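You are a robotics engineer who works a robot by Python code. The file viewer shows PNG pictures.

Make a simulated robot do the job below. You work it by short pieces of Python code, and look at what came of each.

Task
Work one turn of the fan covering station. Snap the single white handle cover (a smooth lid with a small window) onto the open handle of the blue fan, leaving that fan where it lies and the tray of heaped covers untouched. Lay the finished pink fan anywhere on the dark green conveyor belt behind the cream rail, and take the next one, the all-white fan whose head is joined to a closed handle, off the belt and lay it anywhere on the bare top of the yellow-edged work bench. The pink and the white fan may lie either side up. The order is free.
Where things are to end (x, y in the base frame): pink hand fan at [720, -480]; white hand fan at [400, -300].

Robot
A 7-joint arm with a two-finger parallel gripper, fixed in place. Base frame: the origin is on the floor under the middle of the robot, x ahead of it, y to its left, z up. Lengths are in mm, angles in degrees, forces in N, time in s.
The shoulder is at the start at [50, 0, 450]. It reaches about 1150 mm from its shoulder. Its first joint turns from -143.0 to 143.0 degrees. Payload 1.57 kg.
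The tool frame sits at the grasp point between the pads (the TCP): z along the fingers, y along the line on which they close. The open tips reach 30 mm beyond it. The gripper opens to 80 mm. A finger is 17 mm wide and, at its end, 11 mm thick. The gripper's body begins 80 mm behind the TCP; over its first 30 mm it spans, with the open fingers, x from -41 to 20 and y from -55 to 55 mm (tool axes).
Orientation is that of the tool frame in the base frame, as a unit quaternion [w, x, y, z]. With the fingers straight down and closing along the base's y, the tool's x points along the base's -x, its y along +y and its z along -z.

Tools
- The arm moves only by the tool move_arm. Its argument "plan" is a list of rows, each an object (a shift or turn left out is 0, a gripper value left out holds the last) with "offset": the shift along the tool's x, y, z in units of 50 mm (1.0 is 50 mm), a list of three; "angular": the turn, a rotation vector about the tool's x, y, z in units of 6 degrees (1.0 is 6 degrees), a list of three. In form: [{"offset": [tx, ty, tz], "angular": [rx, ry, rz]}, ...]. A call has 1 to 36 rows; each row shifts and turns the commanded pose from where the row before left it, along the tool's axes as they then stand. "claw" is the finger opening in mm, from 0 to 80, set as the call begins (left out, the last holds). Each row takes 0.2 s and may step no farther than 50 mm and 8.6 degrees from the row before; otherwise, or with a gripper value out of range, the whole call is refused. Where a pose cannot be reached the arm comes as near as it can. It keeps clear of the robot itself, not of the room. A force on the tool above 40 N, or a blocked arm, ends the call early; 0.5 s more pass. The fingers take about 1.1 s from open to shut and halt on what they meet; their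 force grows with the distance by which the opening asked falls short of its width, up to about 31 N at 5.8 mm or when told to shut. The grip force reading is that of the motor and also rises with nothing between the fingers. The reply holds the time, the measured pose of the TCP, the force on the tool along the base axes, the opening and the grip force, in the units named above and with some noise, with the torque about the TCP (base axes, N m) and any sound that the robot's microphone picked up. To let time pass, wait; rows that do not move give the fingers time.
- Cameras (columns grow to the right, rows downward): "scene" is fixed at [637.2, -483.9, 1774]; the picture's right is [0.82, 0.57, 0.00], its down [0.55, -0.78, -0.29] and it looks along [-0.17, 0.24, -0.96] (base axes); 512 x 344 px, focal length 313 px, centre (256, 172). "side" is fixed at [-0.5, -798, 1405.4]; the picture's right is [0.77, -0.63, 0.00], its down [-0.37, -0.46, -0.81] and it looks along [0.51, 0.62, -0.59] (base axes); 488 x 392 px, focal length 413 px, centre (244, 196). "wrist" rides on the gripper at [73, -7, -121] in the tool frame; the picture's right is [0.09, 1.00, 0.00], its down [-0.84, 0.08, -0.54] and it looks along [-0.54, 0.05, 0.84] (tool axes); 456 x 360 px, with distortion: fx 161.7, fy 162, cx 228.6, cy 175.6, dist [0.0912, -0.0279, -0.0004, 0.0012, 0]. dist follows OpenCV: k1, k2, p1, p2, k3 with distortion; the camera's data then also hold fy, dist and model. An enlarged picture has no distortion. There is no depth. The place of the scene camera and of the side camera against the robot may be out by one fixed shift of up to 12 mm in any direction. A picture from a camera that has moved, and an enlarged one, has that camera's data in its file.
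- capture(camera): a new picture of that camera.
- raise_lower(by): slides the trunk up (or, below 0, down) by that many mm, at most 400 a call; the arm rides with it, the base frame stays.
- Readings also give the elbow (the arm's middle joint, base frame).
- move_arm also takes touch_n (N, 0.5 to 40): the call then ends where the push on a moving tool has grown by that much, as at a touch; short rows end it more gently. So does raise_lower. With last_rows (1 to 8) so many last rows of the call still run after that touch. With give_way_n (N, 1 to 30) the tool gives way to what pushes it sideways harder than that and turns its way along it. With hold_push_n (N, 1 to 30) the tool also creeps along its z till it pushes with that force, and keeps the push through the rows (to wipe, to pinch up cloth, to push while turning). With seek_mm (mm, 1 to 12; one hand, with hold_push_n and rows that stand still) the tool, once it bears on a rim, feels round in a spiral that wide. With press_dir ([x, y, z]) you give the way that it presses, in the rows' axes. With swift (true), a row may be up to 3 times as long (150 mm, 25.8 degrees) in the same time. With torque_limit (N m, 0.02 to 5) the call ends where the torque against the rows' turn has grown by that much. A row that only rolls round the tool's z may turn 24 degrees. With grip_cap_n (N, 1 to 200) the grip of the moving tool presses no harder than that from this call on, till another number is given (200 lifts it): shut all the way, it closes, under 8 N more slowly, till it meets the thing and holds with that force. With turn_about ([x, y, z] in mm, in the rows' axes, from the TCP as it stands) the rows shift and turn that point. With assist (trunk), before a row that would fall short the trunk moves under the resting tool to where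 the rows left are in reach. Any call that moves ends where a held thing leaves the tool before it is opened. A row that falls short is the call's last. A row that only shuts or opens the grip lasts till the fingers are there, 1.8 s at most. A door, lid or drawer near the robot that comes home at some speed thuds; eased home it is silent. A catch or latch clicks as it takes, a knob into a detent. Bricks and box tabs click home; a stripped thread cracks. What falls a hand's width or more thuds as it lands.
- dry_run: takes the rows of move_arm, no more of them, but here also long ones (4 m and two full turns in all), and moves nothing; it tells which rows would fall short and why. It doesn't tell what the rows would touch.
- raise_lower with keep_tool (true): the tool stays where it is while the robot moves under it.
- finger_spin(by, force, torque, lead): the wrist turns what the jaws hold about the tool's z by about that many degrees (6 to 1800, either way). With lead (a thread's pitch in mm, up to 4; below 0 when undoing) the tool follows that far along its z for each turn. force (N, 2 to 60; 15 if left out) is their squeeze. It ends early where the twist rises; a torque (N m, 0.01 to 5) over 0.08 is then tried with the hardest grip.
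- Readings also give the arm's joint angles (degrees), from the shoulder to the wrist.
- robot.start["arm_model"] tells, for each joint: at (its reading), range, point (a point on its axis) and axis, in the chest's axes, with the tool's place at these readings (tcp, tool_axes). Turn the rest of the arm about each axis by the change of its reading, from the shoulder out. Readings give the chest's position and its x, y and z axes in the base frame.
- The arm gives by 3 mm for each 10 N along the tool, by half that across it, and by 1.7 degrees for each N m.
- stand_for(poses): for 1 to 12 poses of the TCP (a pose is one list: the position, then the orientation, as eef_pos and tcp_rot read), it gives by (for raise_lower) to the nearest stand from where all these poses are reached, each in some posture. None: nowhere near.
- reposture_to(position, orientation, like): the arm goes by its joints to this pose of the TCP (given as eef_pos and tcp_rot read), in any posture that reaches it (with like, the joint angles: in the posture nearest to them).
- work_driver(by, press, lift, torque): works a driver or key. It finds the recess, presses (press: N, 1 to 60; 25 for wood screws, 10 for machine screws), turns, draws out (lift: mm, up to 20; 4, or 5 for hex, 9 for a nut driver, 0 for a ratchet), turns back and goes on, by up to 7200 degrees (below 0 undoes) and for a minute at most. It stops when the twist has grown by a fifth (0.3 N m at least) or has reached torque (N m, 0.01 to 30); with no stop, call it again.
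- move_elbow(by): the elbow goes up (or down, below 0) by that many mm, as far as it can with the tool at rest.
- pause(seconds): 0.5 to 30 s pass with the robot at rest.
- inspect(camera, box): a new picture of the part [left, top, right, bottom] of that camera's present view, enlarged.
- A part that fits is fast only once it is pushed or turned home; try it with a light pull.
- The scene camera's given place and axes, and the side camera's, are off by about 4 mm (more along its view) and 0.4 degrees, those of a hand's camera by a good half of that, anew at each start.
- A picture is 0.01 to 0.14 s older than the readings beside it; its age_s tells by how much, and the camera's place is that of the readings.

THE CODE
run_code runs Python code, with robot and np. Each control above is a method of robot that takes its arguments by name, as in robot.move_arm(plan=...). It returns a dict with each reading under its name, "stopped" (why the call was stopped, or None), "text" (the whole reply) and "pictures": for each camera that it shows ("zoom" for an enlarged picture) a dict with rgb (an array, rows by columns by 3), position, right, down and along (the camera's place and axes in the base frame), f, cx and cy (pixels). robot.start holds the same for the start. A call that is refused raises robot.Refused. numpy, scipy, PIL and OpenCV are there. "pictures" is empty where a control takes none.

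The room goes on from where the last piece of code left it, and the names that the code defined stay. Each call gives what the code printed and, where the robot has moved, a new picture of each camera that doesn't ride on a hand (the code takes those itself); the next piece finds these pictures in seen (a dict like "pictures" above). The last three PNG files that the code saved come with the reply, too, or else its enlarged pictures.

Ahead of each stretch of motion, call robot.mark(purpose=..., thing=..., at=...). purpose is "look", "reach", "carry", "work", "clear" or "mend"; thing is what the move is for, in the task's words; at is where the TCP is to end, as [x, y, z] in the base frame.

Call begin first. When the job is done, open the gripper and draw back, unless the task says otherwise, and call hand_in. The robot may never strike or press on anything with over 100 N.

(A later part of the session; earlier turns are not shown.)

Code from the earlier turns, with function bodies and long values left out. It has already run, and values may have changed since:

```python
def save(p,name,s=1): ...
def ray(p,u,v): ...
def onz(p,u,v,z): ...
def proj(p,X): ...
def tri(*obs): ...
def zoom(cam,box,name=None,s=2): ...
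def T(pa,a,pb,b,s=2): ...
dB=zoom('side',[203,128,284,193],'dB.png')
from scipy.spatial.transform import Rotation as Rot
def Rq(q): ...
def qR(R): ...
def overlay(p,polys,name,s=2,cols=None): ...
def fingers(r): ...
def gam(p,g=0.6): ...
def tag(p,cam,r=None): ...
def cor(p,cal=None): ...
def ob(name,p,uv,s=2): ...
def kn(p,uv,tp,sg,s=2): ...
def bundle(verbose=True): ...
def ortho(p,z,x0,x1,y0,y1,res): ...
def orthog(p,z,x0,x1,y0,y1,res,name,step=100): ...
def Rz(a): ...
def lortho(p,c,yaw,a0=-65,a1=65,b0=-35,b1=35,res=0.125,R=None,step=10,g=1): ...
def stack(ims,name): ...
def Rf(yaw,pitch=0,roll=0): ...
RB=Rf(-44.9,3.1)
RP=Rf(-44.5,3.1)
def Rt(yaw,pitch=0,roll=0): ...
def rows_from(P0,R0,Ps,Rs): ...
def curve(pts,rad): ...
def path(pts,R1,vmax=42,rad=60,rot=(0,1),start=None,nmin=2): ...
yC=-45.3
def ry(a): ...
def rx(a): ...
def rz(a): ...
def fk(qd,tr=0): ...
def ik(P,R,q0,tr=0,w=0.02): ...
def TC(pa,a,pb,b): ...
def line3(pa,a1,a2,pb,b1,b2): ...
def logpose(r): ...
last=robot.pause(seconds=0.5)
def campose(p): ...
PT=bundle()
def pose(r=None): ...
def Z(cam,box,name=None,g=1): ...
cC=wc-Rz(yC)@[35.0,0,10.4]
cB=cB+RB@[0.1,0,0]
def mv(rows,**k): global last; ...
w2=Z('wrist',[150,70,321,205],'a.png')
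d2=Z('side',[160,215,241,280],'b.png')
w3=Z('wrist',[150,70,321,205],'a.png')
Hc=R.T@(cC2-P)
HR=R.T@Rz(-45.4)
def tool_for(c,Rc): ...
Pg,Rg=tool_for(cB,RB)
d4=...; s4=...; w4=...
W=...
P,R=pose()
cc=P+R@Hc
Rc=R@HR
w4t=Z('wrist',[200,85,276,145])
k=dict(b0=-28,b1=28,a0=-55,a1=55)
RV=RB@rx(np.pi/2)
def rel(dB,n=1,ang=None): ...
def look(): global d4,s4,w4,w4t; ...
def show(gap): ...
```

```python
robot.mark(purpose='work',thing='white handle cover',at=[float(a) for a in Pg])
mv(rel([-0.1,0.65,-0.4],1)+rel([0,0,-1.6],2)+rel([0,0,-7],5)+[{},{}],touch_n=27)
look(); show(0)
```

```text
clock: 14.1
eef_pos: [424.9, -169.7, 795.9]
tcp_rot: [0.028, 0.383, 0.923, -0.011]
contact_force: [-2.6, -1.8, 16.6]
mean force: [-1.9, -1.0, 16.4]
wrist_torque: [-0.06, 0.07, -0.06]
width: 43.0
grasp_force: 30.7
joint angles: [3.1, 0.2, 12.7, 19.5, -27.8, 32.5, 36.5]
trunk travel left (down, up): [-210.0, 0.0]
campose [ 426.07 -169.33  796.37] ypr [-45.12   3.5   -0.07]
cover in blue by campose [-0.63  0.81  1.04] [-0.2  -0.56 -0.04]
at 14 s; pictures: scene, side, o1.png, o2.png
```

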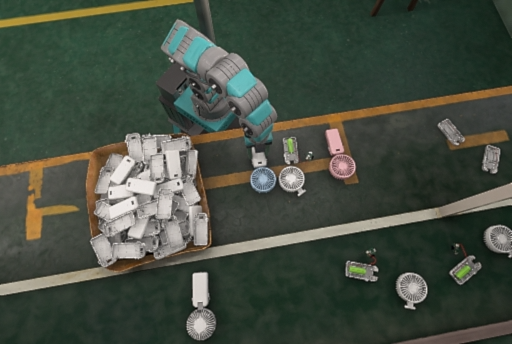

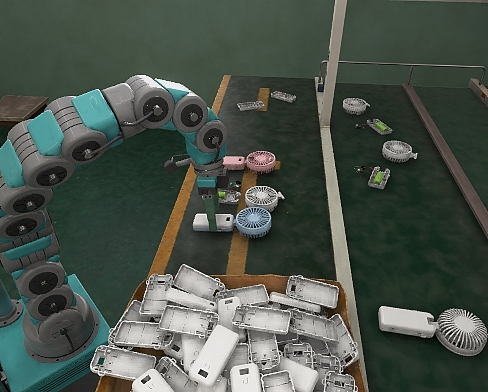

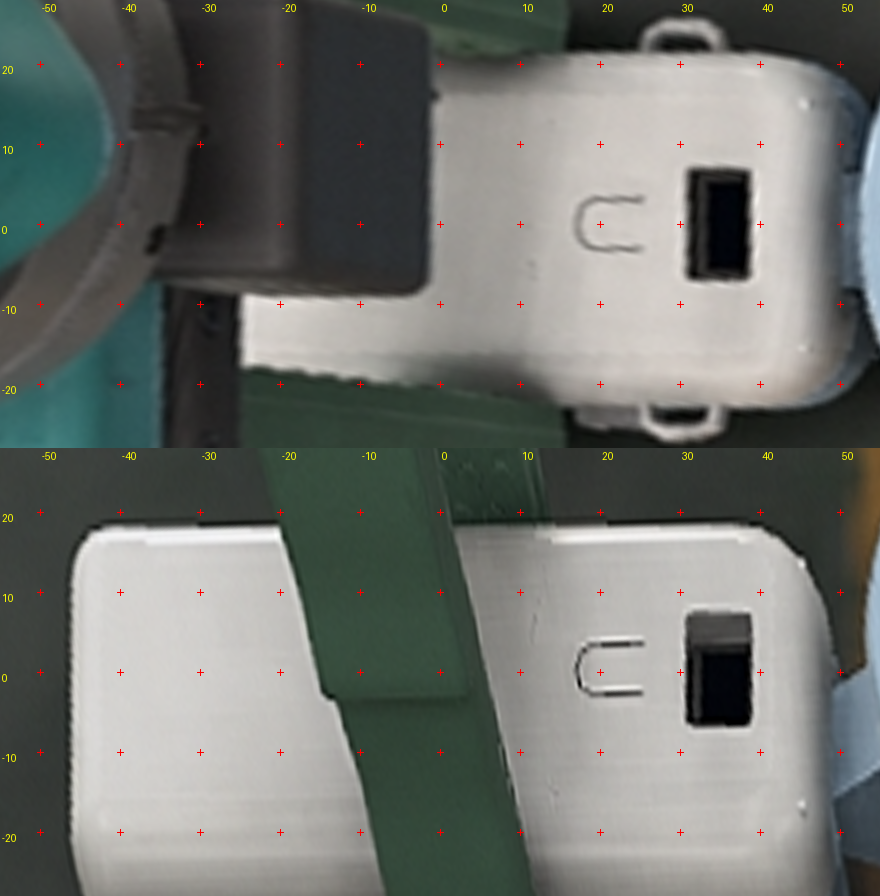

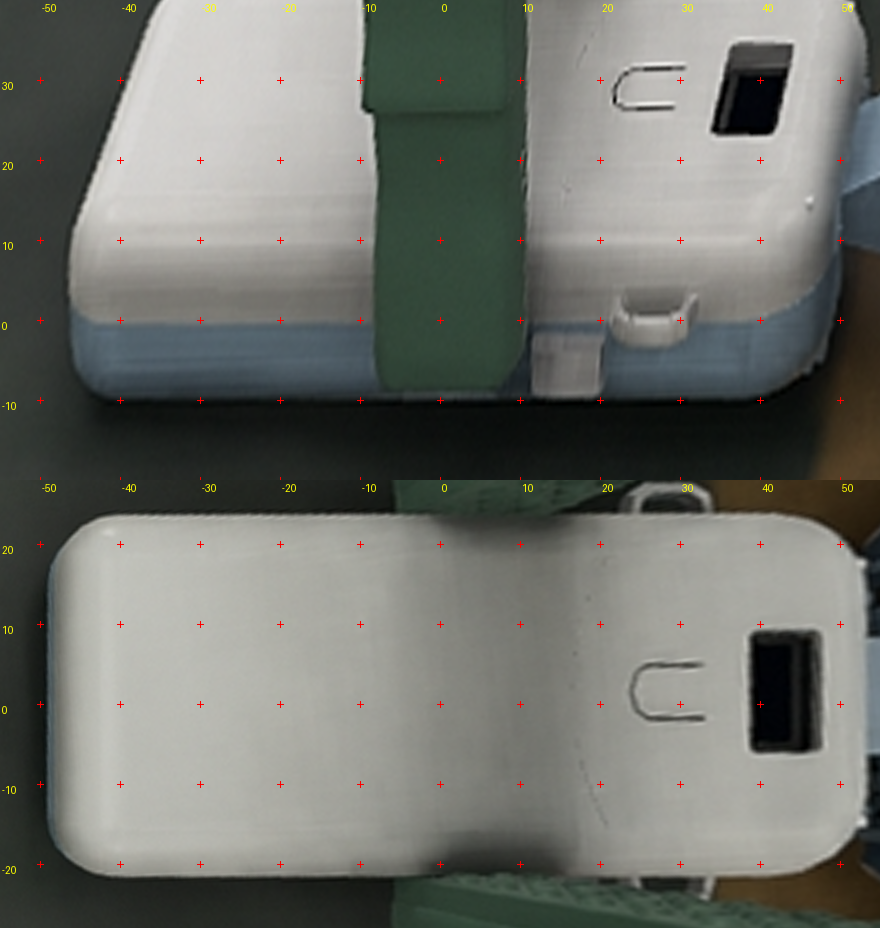

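```python
print(last['text'])
mv(rel([0,0,-6],4)+[{},{}])
look(); show(0)
```

```text
clock: 14.1
eef_pos: [424.9, -169.7, 795.9]
tcp_rot: [0.028, 0.383, 0.923, -0.011]
contact_force: [-2.6, -1.8, 16.6]
mean force: [-1.9, -1.0, 16.4]
wrist_torque: [-0.06, 0.07, -0.06]
width: 43.0
grasp_force: 30.7
joint angles: [3.1, 0.2, 12.7, 19.5, -27.8, 32.5, 36.5]
elbow: [175.5, -124.2, 1071.2]
joints allow a turn about the tool's z of: [180.0, -220.0]
trunk travel left (down, up): [-210.0, 0.0]
chest position: [-0.2, -0.0, 575.3]
chest axes: [[1.0, -0.0001, 0.0007], [0.0001, 1.0, -0.0004], [-0.0007, 0.0004, 1.0]]
clock: 15.4
eef_pos: [424.7, -169.8, 795.7]
tcp_rot: [0.029, 0.383, 0.923, -0.009]
contact_force: [-0.9, 2.8, 30.8]
mean force: [-0.18, 2.46, 31.78]
wrist_torque: [0.08, 0.09, -0.01]
width: 43.0
grasp_force: 30.5
joint angles: [2.1, 0.0, 13.4, 19.5, -29.2, 32.6, 37.2]
trunk travel left (down, up): [-210.0, 0.0]
campose [ 426.66 -170.9   796.18] ypr [-45.19   3.55   0.25]
cover in blue by campose [0.91 0.29 0.77] [-0.27 -0.61  0.27]
at 15 s; pictures: scene, side, o1.png, o2.png
```

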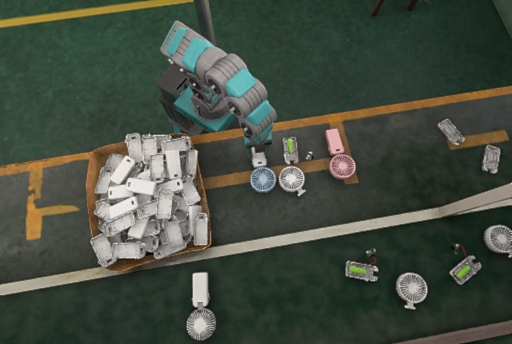

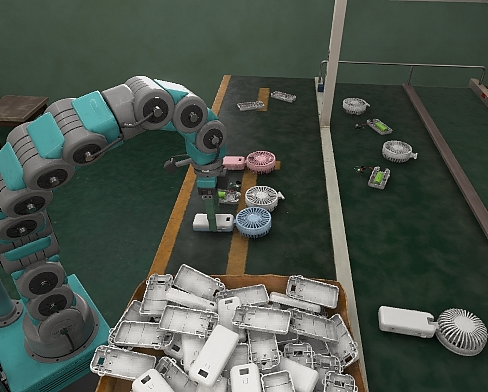

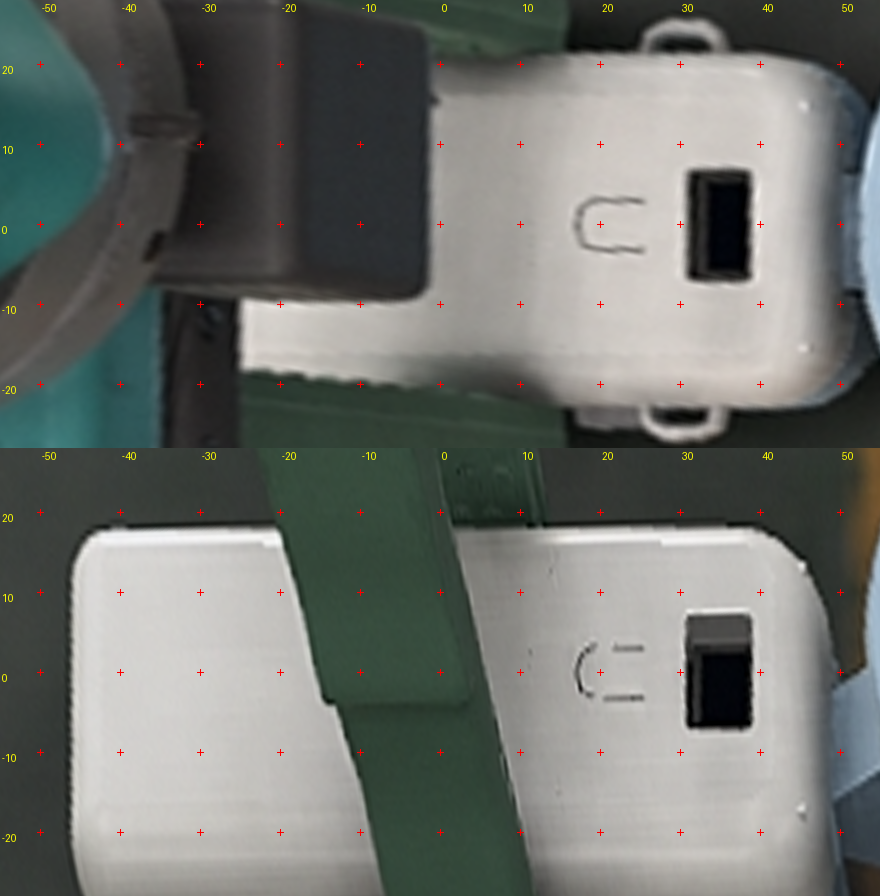

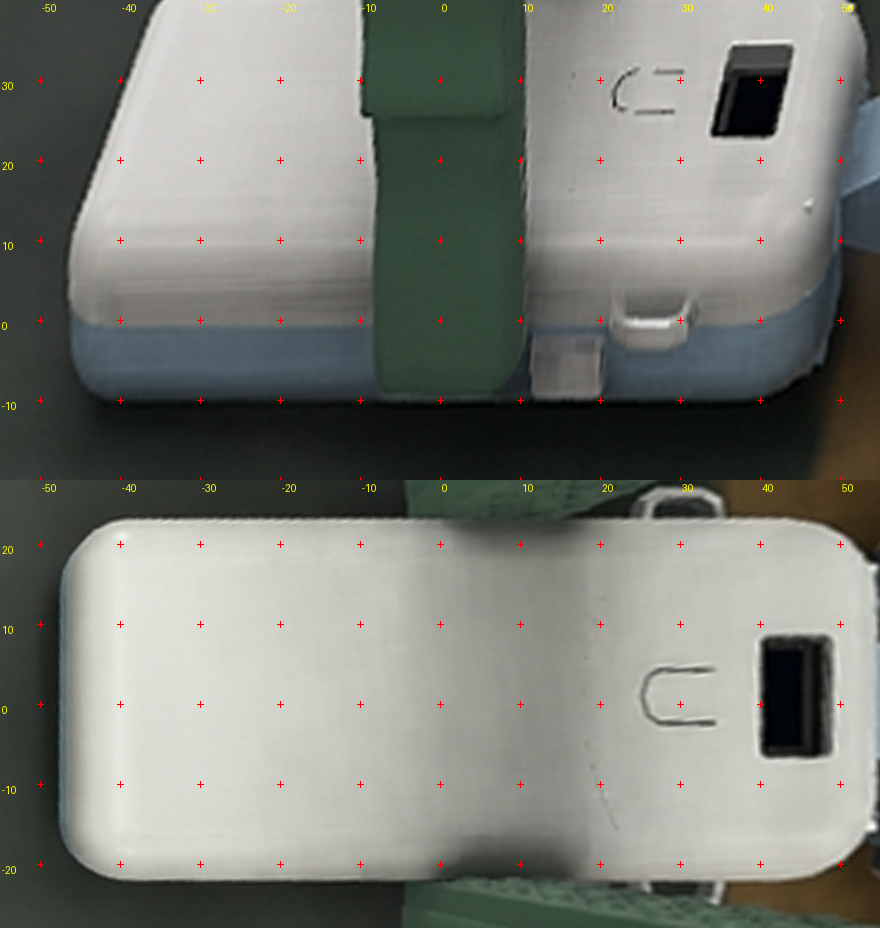

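```python
d_press=d4
mv(rel([0,0,16.5],5)+[{},{},{}])
look()
stack([lortho(p,cB-RB[:,1]*22,0,R=RV,b0=-20,b1=40,a0=-55,a1=75) for p in (d_press,d4)],'o2.png')
```

```text
clock: 17.1
eef_pos: [423.7, -169.9, 798.6]
tcp_rot: [0.025, 0.383, 0.923, -0.011]
contact_force: [-0.3, -0.3, -0.1]
mean force: [0.24, 0.08, 0.06]
wrist_torque: [0.01, -0.02, -0.01]
width: 43.0
grasp_force: 30.9
joint angles: [1.9, 0.0, 13.2, 19.2, -29.0, 33.0, 36.9]
trunk travel left (down, up): [-210.0, 0.0]
campose [ 425.61 -170.17  798.79] ypr [-44.99   3.22   0.01]
at 17 s; pictures: scene, side, o2.png
```

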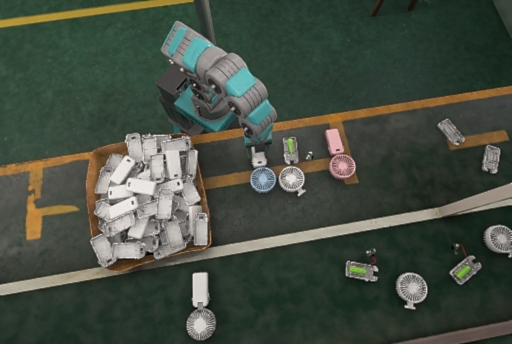

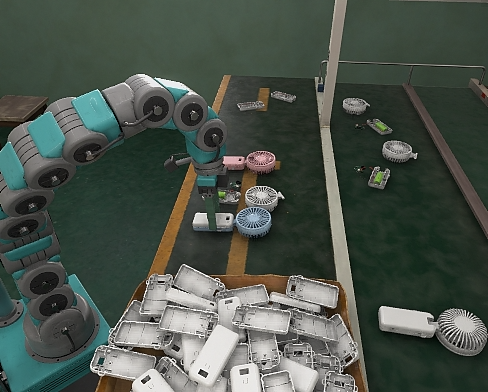

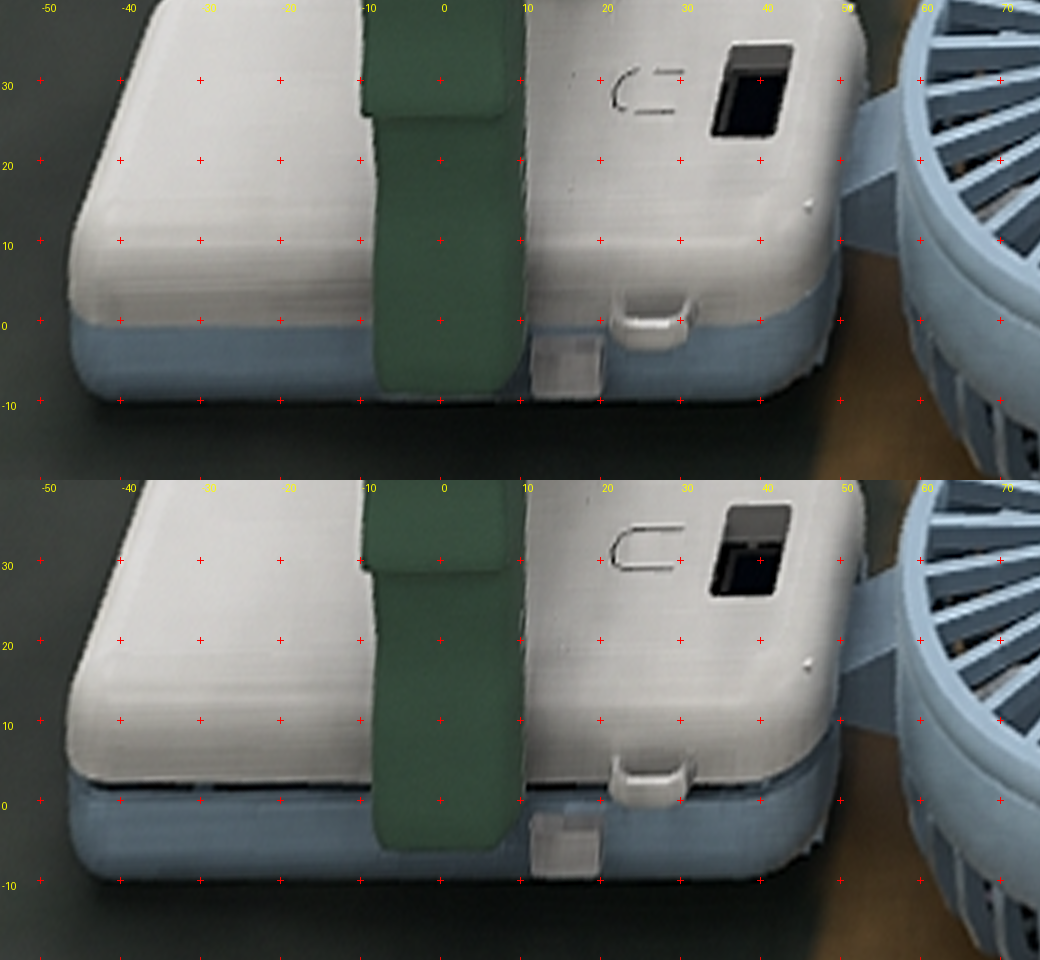

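```python
def onplane(p,uv,c,n,s=2):
    o,d=ray(cor(p),uv[0]/s,uv[1]/s); return o+d*((c-o)@n)/(d@n)
RC=Rz(yC)
for nm,p,uv in [('w2',w2,(417,623)),('w3',w3,(426.5,624.2))]:
    for zz in (19,20,21,22):
        X=onplane(p,uv,p['P']+p['R'][:,2]*zz,p['R'][:,2]); print(nm,p['R'].T@(X-p['P']))
yw=(w2['R'].T@(onplane(w2,(417,623),w2['P']+w2['R'][:,2]*20.5,w2['R'][:,2])-w2['P']))[1]
X=onplane(d2,(513,403),cC+RC[:,1]*(31.05-yw),RC[:,1]); print('far tip in cover frame',RC.T@(X-cC))
X=onplane(d2,(553,403),cC+RC[:,1]*(31.05-yw),RC[:,1]); print('far tip corner',RC.T@(X-cC))
RVc=RC@rx(np.pi/2)
stack([lortho(d2,cC+RC[:,1]*(31.05-yw),0,R=RVc,b0=-8,b1=12,a0=-20,a1=40,res=0.0625,step=5,g=.6),lortho(d2,cC-RC[:,1]*22,0,R=RVc,b0=-10,b1=10,a0=-20,a1=40,res=0.0625,step=5,g=.6),lortho(d_press,cB-RB[:,1]*22,0,R=RV,b0=-12,b1=8,a0=-20,a1=40,res=0.0625,step=5,g=.6),lortho(d4,cB-RB[:,1]*22,0,R=RV,b0=-12,b1=8,a0=-20,a1=40,res=0.0625,step=5,g=.6)],'o1.png')
save(gam(s4,.7),'c.png',2)
```

```text
w2 [-31.52  -1.99  19.  ]
w2 [-32.27  -1.92  20.  ]
w2 [-33.02  -1.86  21.  ]
w2 [-33.76  -1.79  22.  ]
w3 [-31.63  -0.08  19.  ]
w3 [-32.38   0.    20.  ]
w3 [-33.13   0.08  21.  ]
w3 [-33.88   0.16  22.  ]
far tip in cover frame [ 3.83 32.94  0.56]
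far tip corner [11.49 32.94  1.31]
at 17 s; pictures: o1.png, c.png
```

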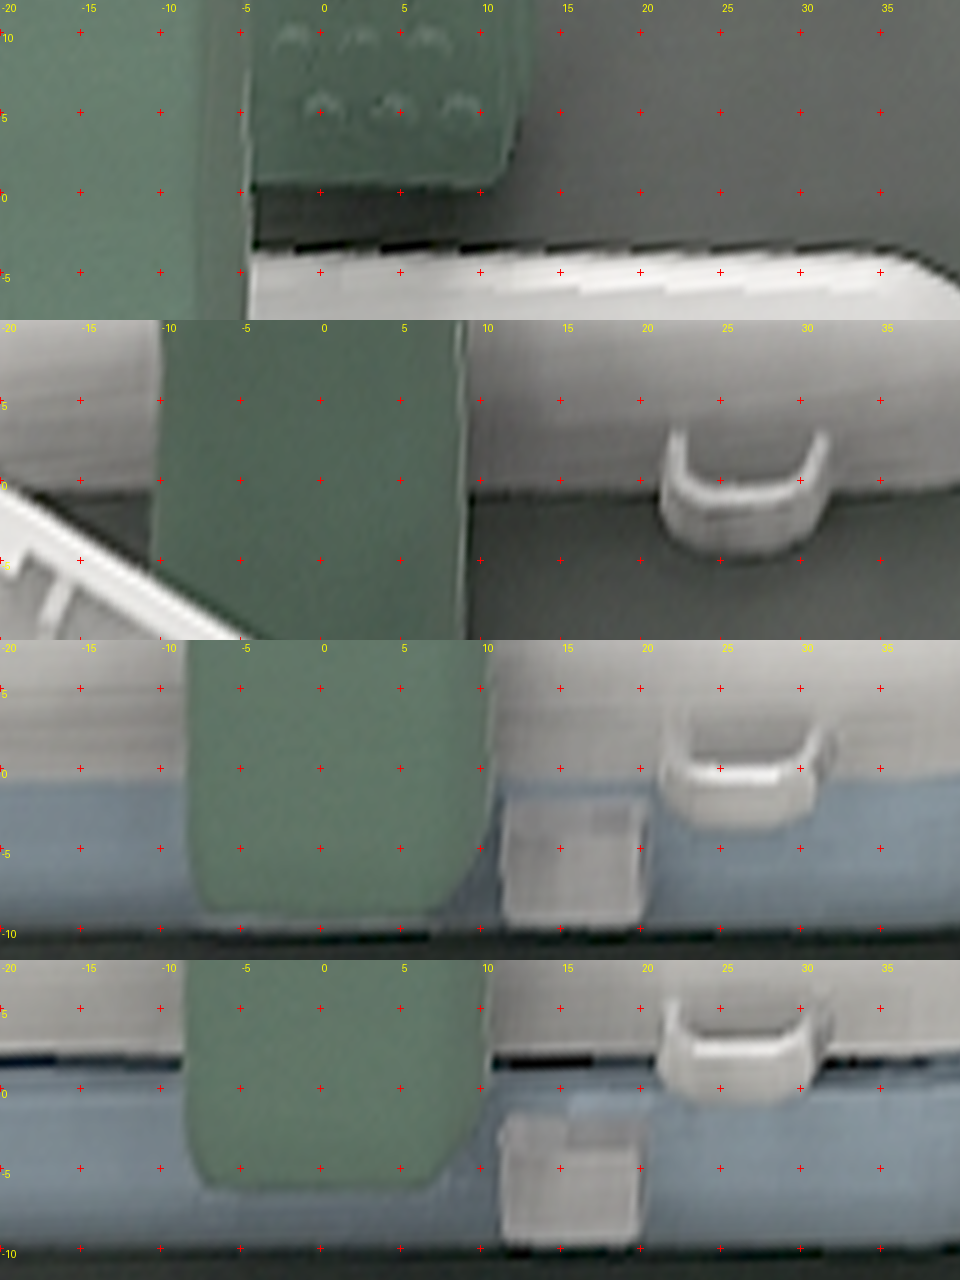

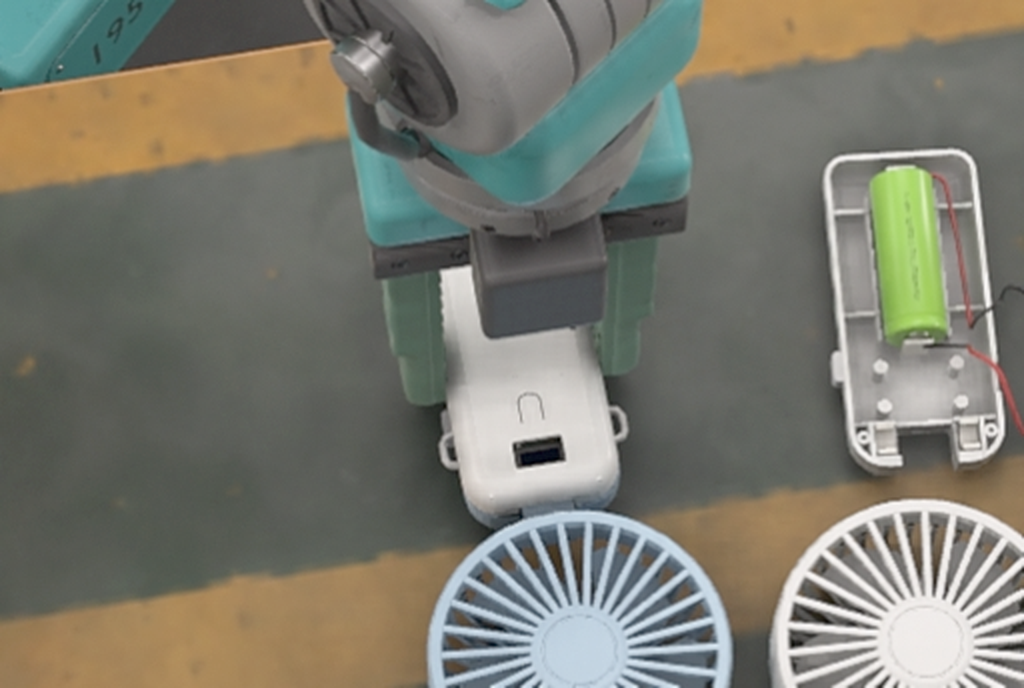

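```python
Pp=cB+RB[:,2]*40.6
robot.mark(purpose='mend',thing='white handle cover',at=[float(a) for a in Pp])
mv(rel([0.1,0,-3.6],2))
look(); dd=d4
mv([{},{}]+rel([0,0,5],1)+rel([-3,0,10],2),claw=52)
look(); show(0)
stack([lortho(p,cB-RB[:,1]*22,0,R=RV,b0=-20,b1=40,a0=-55,a1=75) for p in (dd,d4)],'o2.png'); d_loose=d4; s_loose=s4
```

```text
clock: 17.8
eef_pos: [423.4, -169.7, 795.9]
tcp_rot: [0.025, 0.383, 0.923, -0.011]
contact_force: [0.1, -0.5, 0.4]
wrist_torque: [-0.01, -0.02, -0.02]
width: 43.0
grasp_force: 30.7
joint angles: [2.1, 0.0, 13.3, 19.4, -29.0, 32.8, 37.1]
trunk travel left (down, up): [-210.0, 0.0]
campose [ 424.17 -169.62  796.39] ypr [-45.1    3.29   0.05]
clock: 19.7
eef_pos: [422.6, -167.2, 810.3]
tcp_rot: [0.025, 0.383, 0.923, -0.01]
contact_force: [0.0, 0.2, -0.8]
wrist_torque: [0.0, 0.01, -0.01]
width: 51.8
grasp_force: 0.1
joint angles: [1.3, 0.0, 12.8, 18.7, -28.4, 33.7, 36.7]
trunk travel left (down, up): [-210.0, 0.0]
campose [ 422.06 -166.93  812.2 ] ypr [-45.     3.29   0.04]
cover in blue by campose [-4.41 -0.26 17.1 ] [-0.08 -0.36  0.08]
at 20 s; pictures: scene, side, o1.png, o2.png
```

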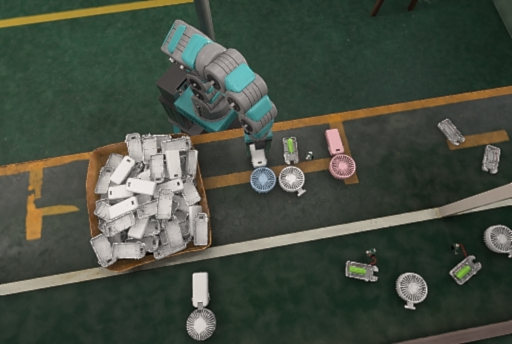

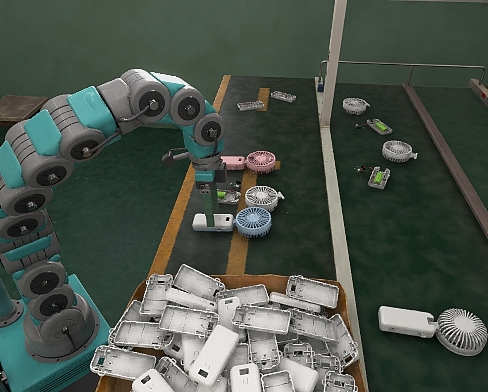

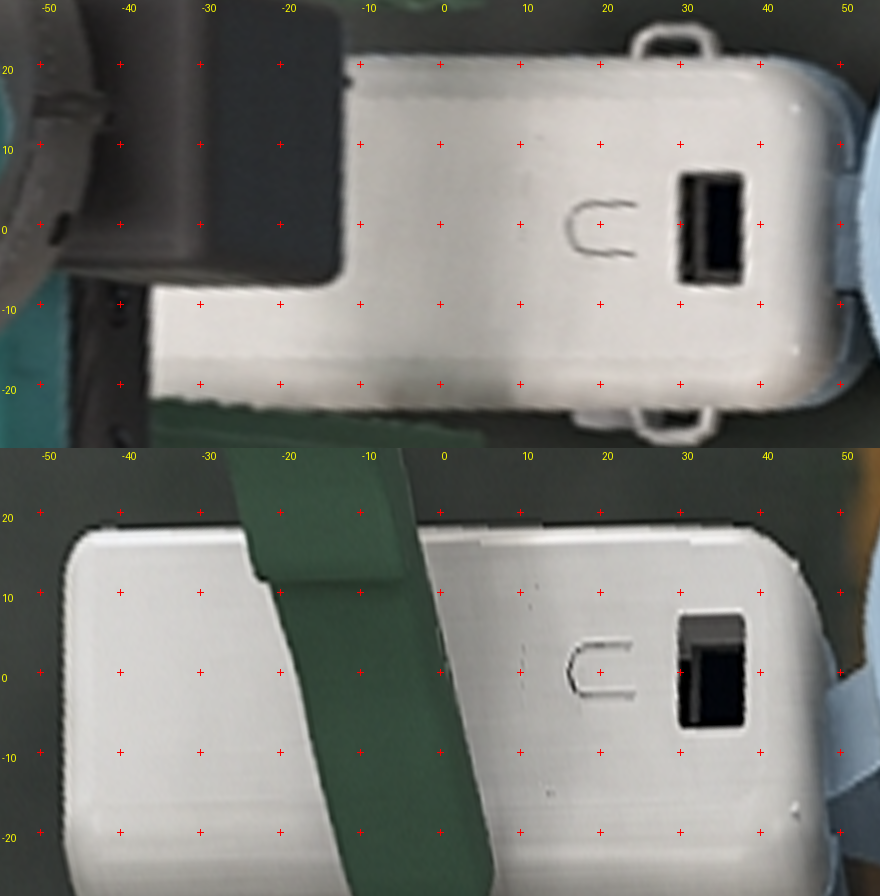

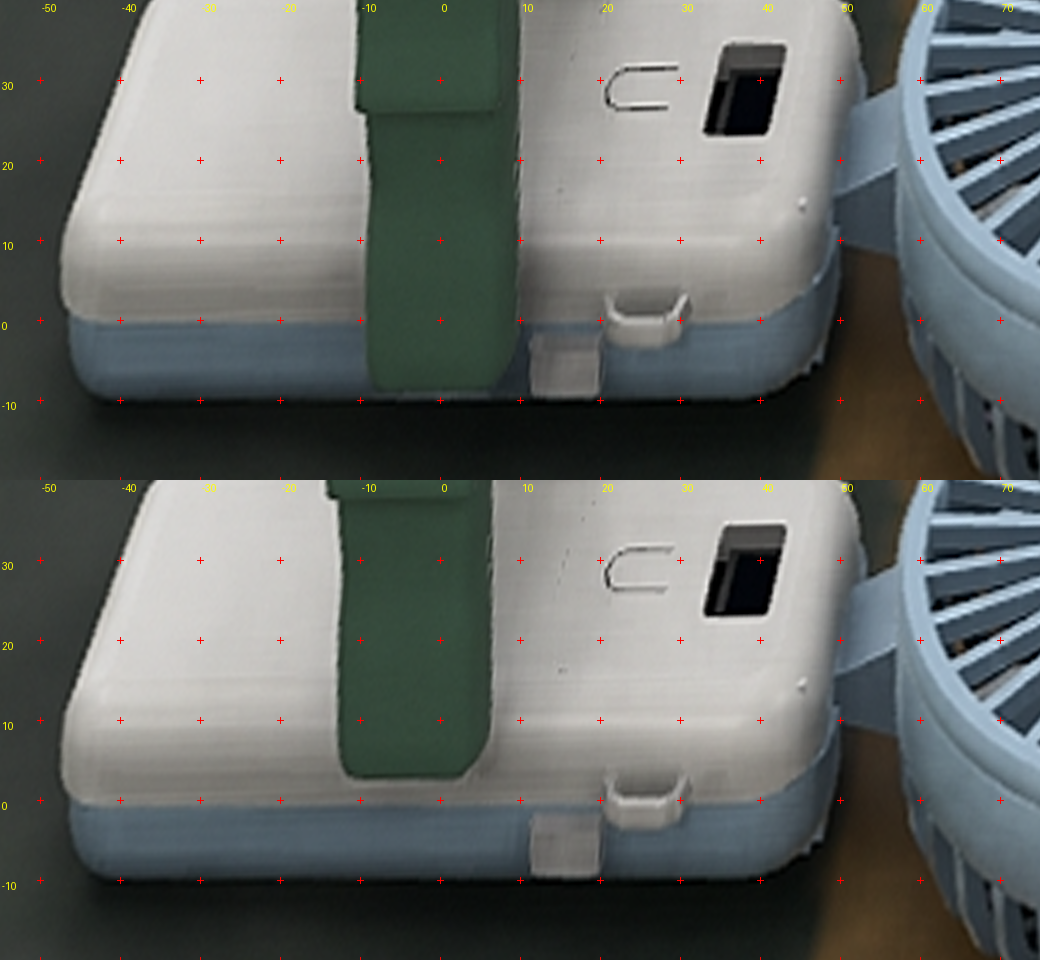

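```python
robot.mark(purpose='work',thing='white handle cover',at=[float(a) for a in Pp])
mv([{},{},{},{}]+rel([0,0,-3],2)+rel([0.8,0.3,-2.6],3),claw=13,touch_n=2.5)
look(); show(0)
```

```text
clock: 22.5
eef_pos: [420.6, -167.0, 807.2]
tcp_rot: [0.025, 0.383, 0.923, -0.011]
contact_force: [-1.0, 0.3, -0.8]
wrist_torque: [0.0, 0.0, 0.0]
width: 12.8
grasp_force: 0.0
joint angles: [1.5, -0.1, 12.9, 18.9, -28.4, 33.5, 36.8]
trunk travel left (down, up): [-210.0, 0.0]
stopped in row 8: the force on the tool changed by as much as was asked; the commanded pose now lies on the row's line, as far along as the tool got
campose [ 422.62 -166.42  807.35] ypr [-45.08   3.27  -0.05]
cover in blue by campose [-4.65  0.45 12.27] [-0.16 -0.33 -0.02]
at 22 s; pictures: scene, side, o1.png, o2.png
```

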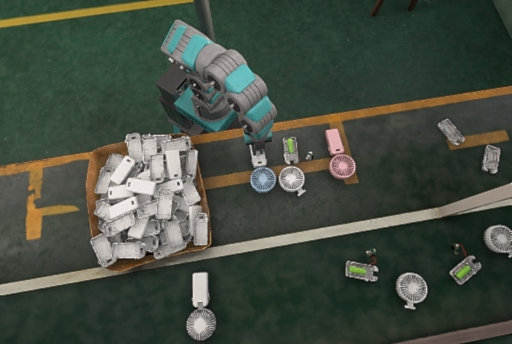

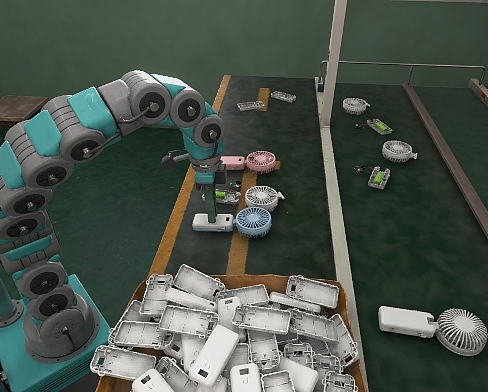

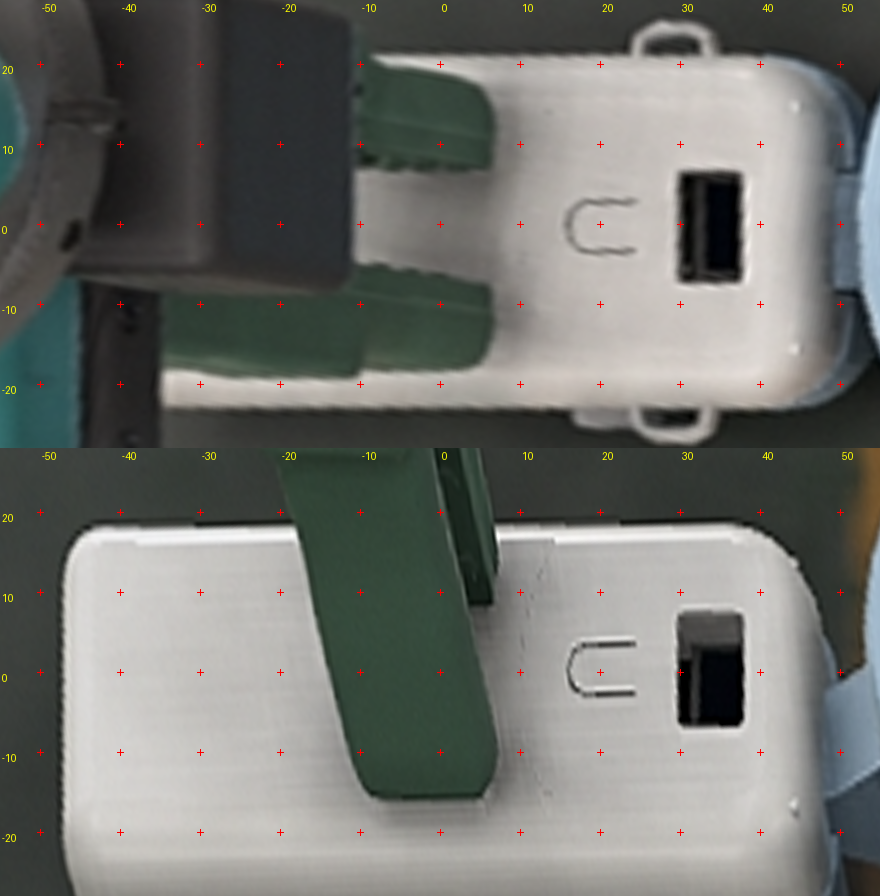

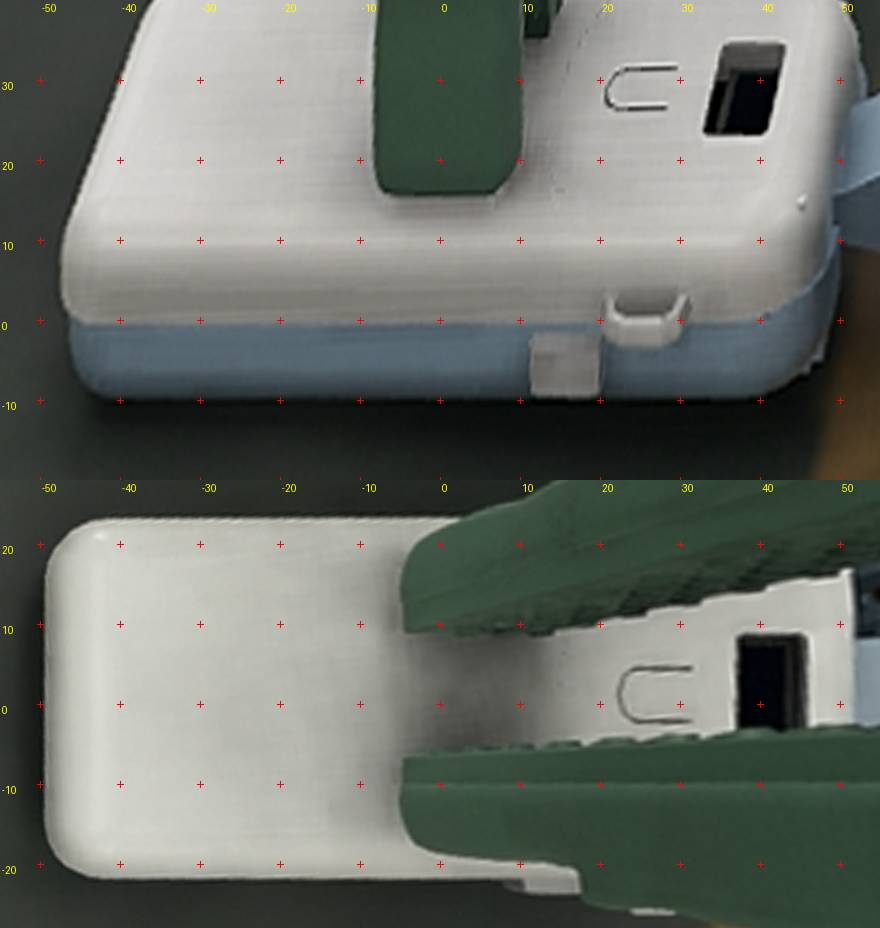

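```python
def winpos():
    out=[]
    for p in (s4,d4):
        im=np.array(lortho(p,cB+RB[:,2]*10.4,0,R=RB,a0=27,a1=43,b0=-12,b1=12,res=0.0625,step=0).convert('L')).astype(float)
        m=im<150; ys,xs=np.nonzero(m); out.append((27+(xs.mean()+.5)*.0625,12-(ys.mean()+.5)*.0625))
    X=tri(*[(cor(p),*proj(cor(p),cB+RB@[a,b,10.4])[0]) for p,(a,b) in zip((s4,d4),out)])[0]
    print('window offset',RB.T@(X-cB)-[35,0,10.4])
winpos()
mv(rel([0.3,0,-0.8],1)+rel([1.2,0.1,-0.3],2)+[{},{}])
look(); winpos(); show(0)
```

```text
window offset [-0.97 -0.48  0.68]
clock: 23.6
eef_pos: [422.5, -167.9, 806.9]
tcp_rot: [0.025, 0.383, 0.923, -0.011]
contact_force: [-0.4, 0.3, 1.3]
mean force: [-0.44, -0.11, 1.34]
wrist_torque: [-0.01, 0.0, 0.01]
width: 12.8
grasp_force: 0.0
joint angles: [1.5, 0.0, 12.9, 18.8, -28.5, 33.5, 36.7]
trunk travel left (down, up): [-210.0, 0.0]
campose [ 423.17 -168.44  806.29] ypr [-45.02   3.3   -0.08]
window offset [-0.3  -0.37  0.61]
cover in blue by campose [-2.88 -0.61 11.1 ] [-0.1  -0.36 -0.05]
at 24 s; pictures: scene, side, o1.png, o2.png
```

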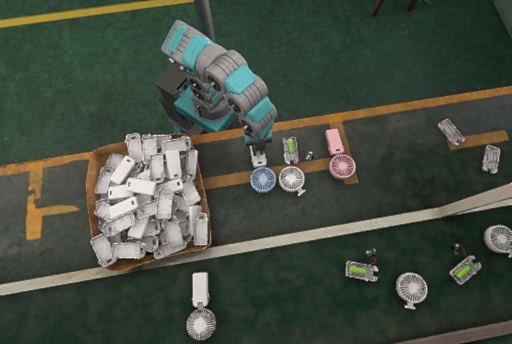

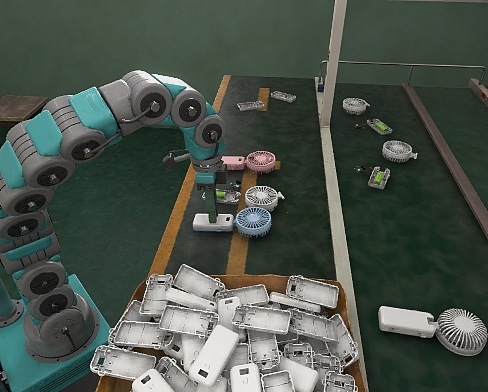

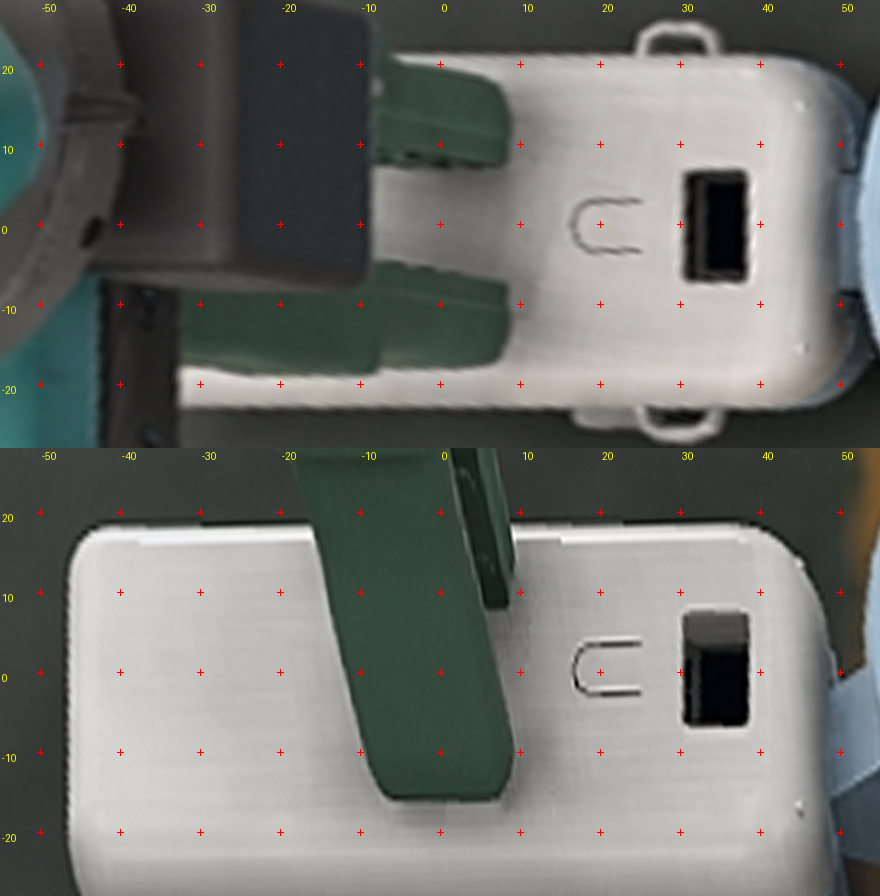

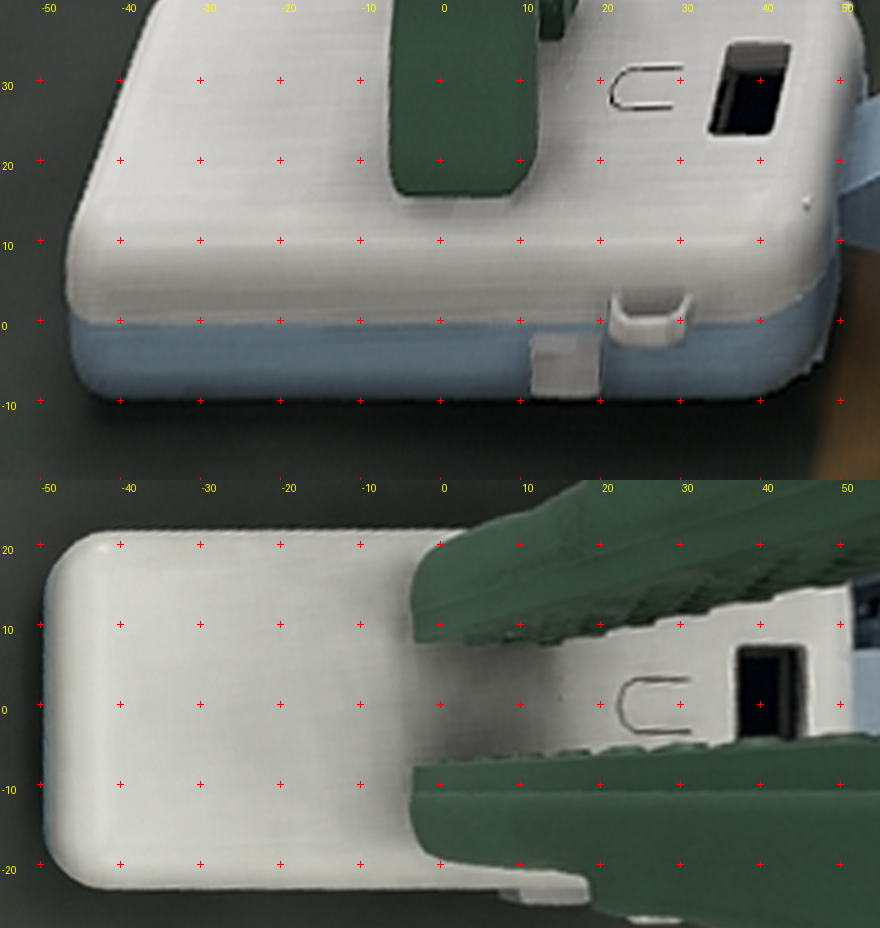

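```python
mv(rel([0.2,0.1,-1.5],1)+rel([0,0,-13],6)+[{},{},{}])
look(); winpos(); show(0)
```

```text
clock: 25.7
eef_pos: [422.1, -167.9, 805.8]
tcp_rot: [0.031, 0.383, 0.923, -0.011]
contact_force: [1.5, 1.5, 37.6]
mean force: [1.31, 1.24, 38.45]
wrist_torque: [-0.02, -0.06, 0.05]
width: 12.8
grasp_force: 0.1
joint angles: [1.8, 0.0, 12.9, 19.0, -28.5, 33.1, 36.7]
trunk travel left (down, up): [-210.0, 0.0]
heard: snap
campose [ 423.76 -168.34  806.21] ypr [-45.05   3.78   0.28]
window offset [-0.44 -0.35  0.46]
cover in blue by campose [-2.29  0.07 10.99] [-0.13 -0.84  0.31]
at 26 s; pictures: scene, side, o1.png, o2.png
```

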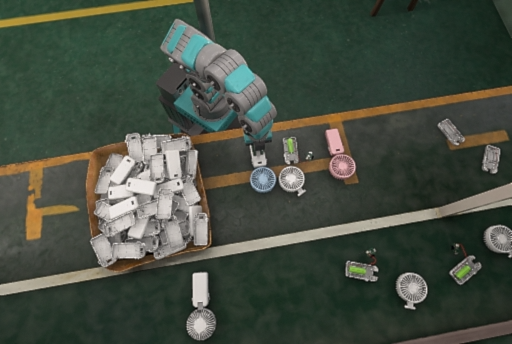

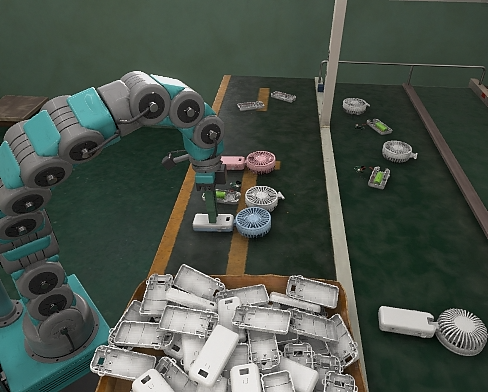

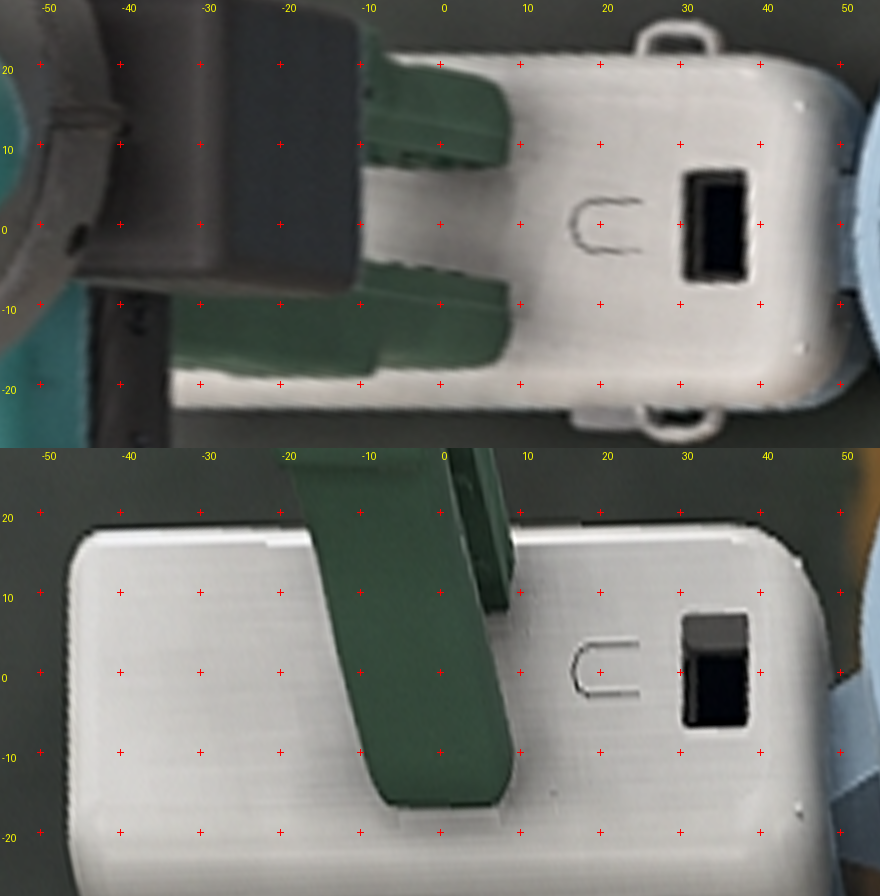

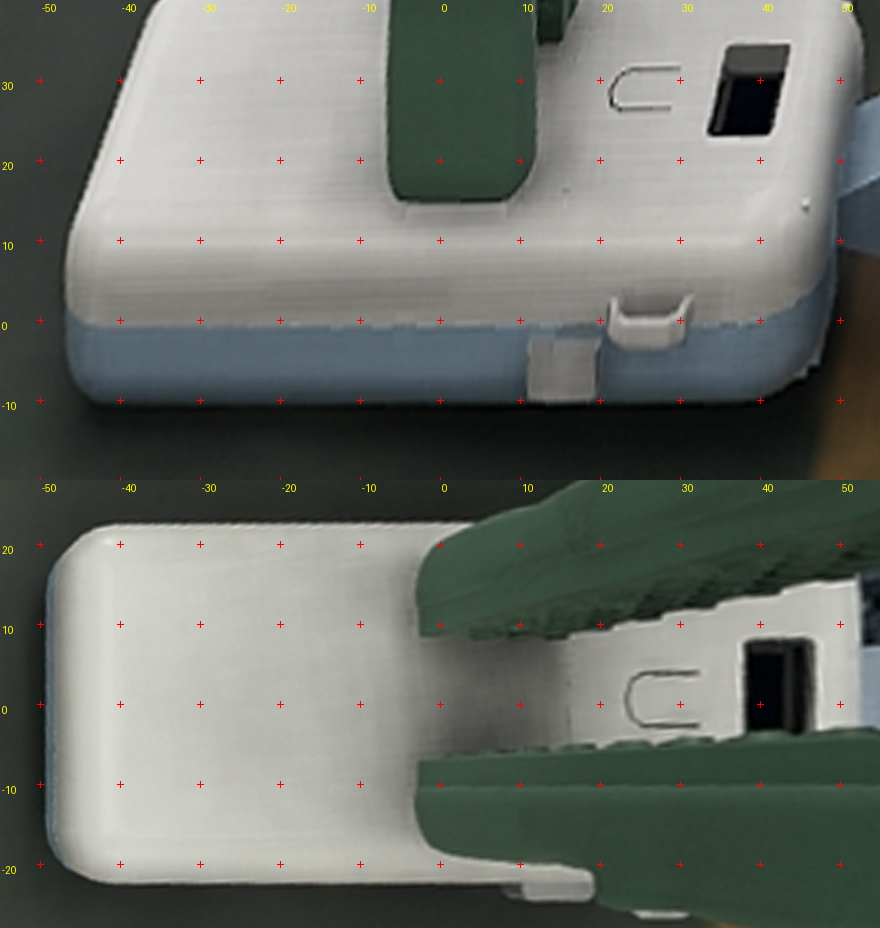

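```python
robot.mark(purpose='work',thing='white handle cover',at=[float(a) for a in cB+RB[:,2]*36])
mv(rel([0,0,18.5],3))
mv([{},{},{},{},{}]+rel([0,0,-11.6],3),claw=54,touch_n=6)
look(); d_a=d4; winpos()
stack([lortho(d4,cB-RB[:,1]*22,0,R=RV,b0=-20,b1=40,a0=-55,a1=75),lortho(s4,cB+RB[:,2]*3,0,R=RB,b0=-40,b1=40,a0=-55,a1=75)],'o2.png')
```

```text
clock: 26.7
eef_pos: [423.8, -167.9, 810.3]
tcp_rot: [0.025, 0.383, 0.923, -0.009]
contact_force: [-0.5, -0.9, 0.0]
wrist_torque: [-0.02, 0.02, -0.03]
width: 12.8
grasp_force: 0.1
joint angles: [1.5, 0.1, 12.7, 18.6, -28.1, 33.7, 36.4]
trunk travel left (down, up): [-210.0, 0.0]
campose [ 424.31 -167.93  810.67] ypr [-45.07   3.2    0.07]
clock: 29.4
eef_pos: [422.6, -167.6, 798.6]
tcp_rot: [0.025, 0.382, 0.924, -0.011]
contact_force: [-0.2, 0.1, 0.2]
wrist_torque: [0.0, 0.0, 0.01]
width: 53.5
grasp_force: 0.1
joint angles: [2.3, 0.0, 12.9, 19.3, -28.3, 32.9, 36.9]
trunk travel left (down, up): [-210.0, 0.0]
campose [ 424.56 -168.26  799.29] ypr [-45.02   3.09  -0.16]
window offset [-0.26 -0.26  0.86]
at 29 s; pictures: scene, side, o2.png
```

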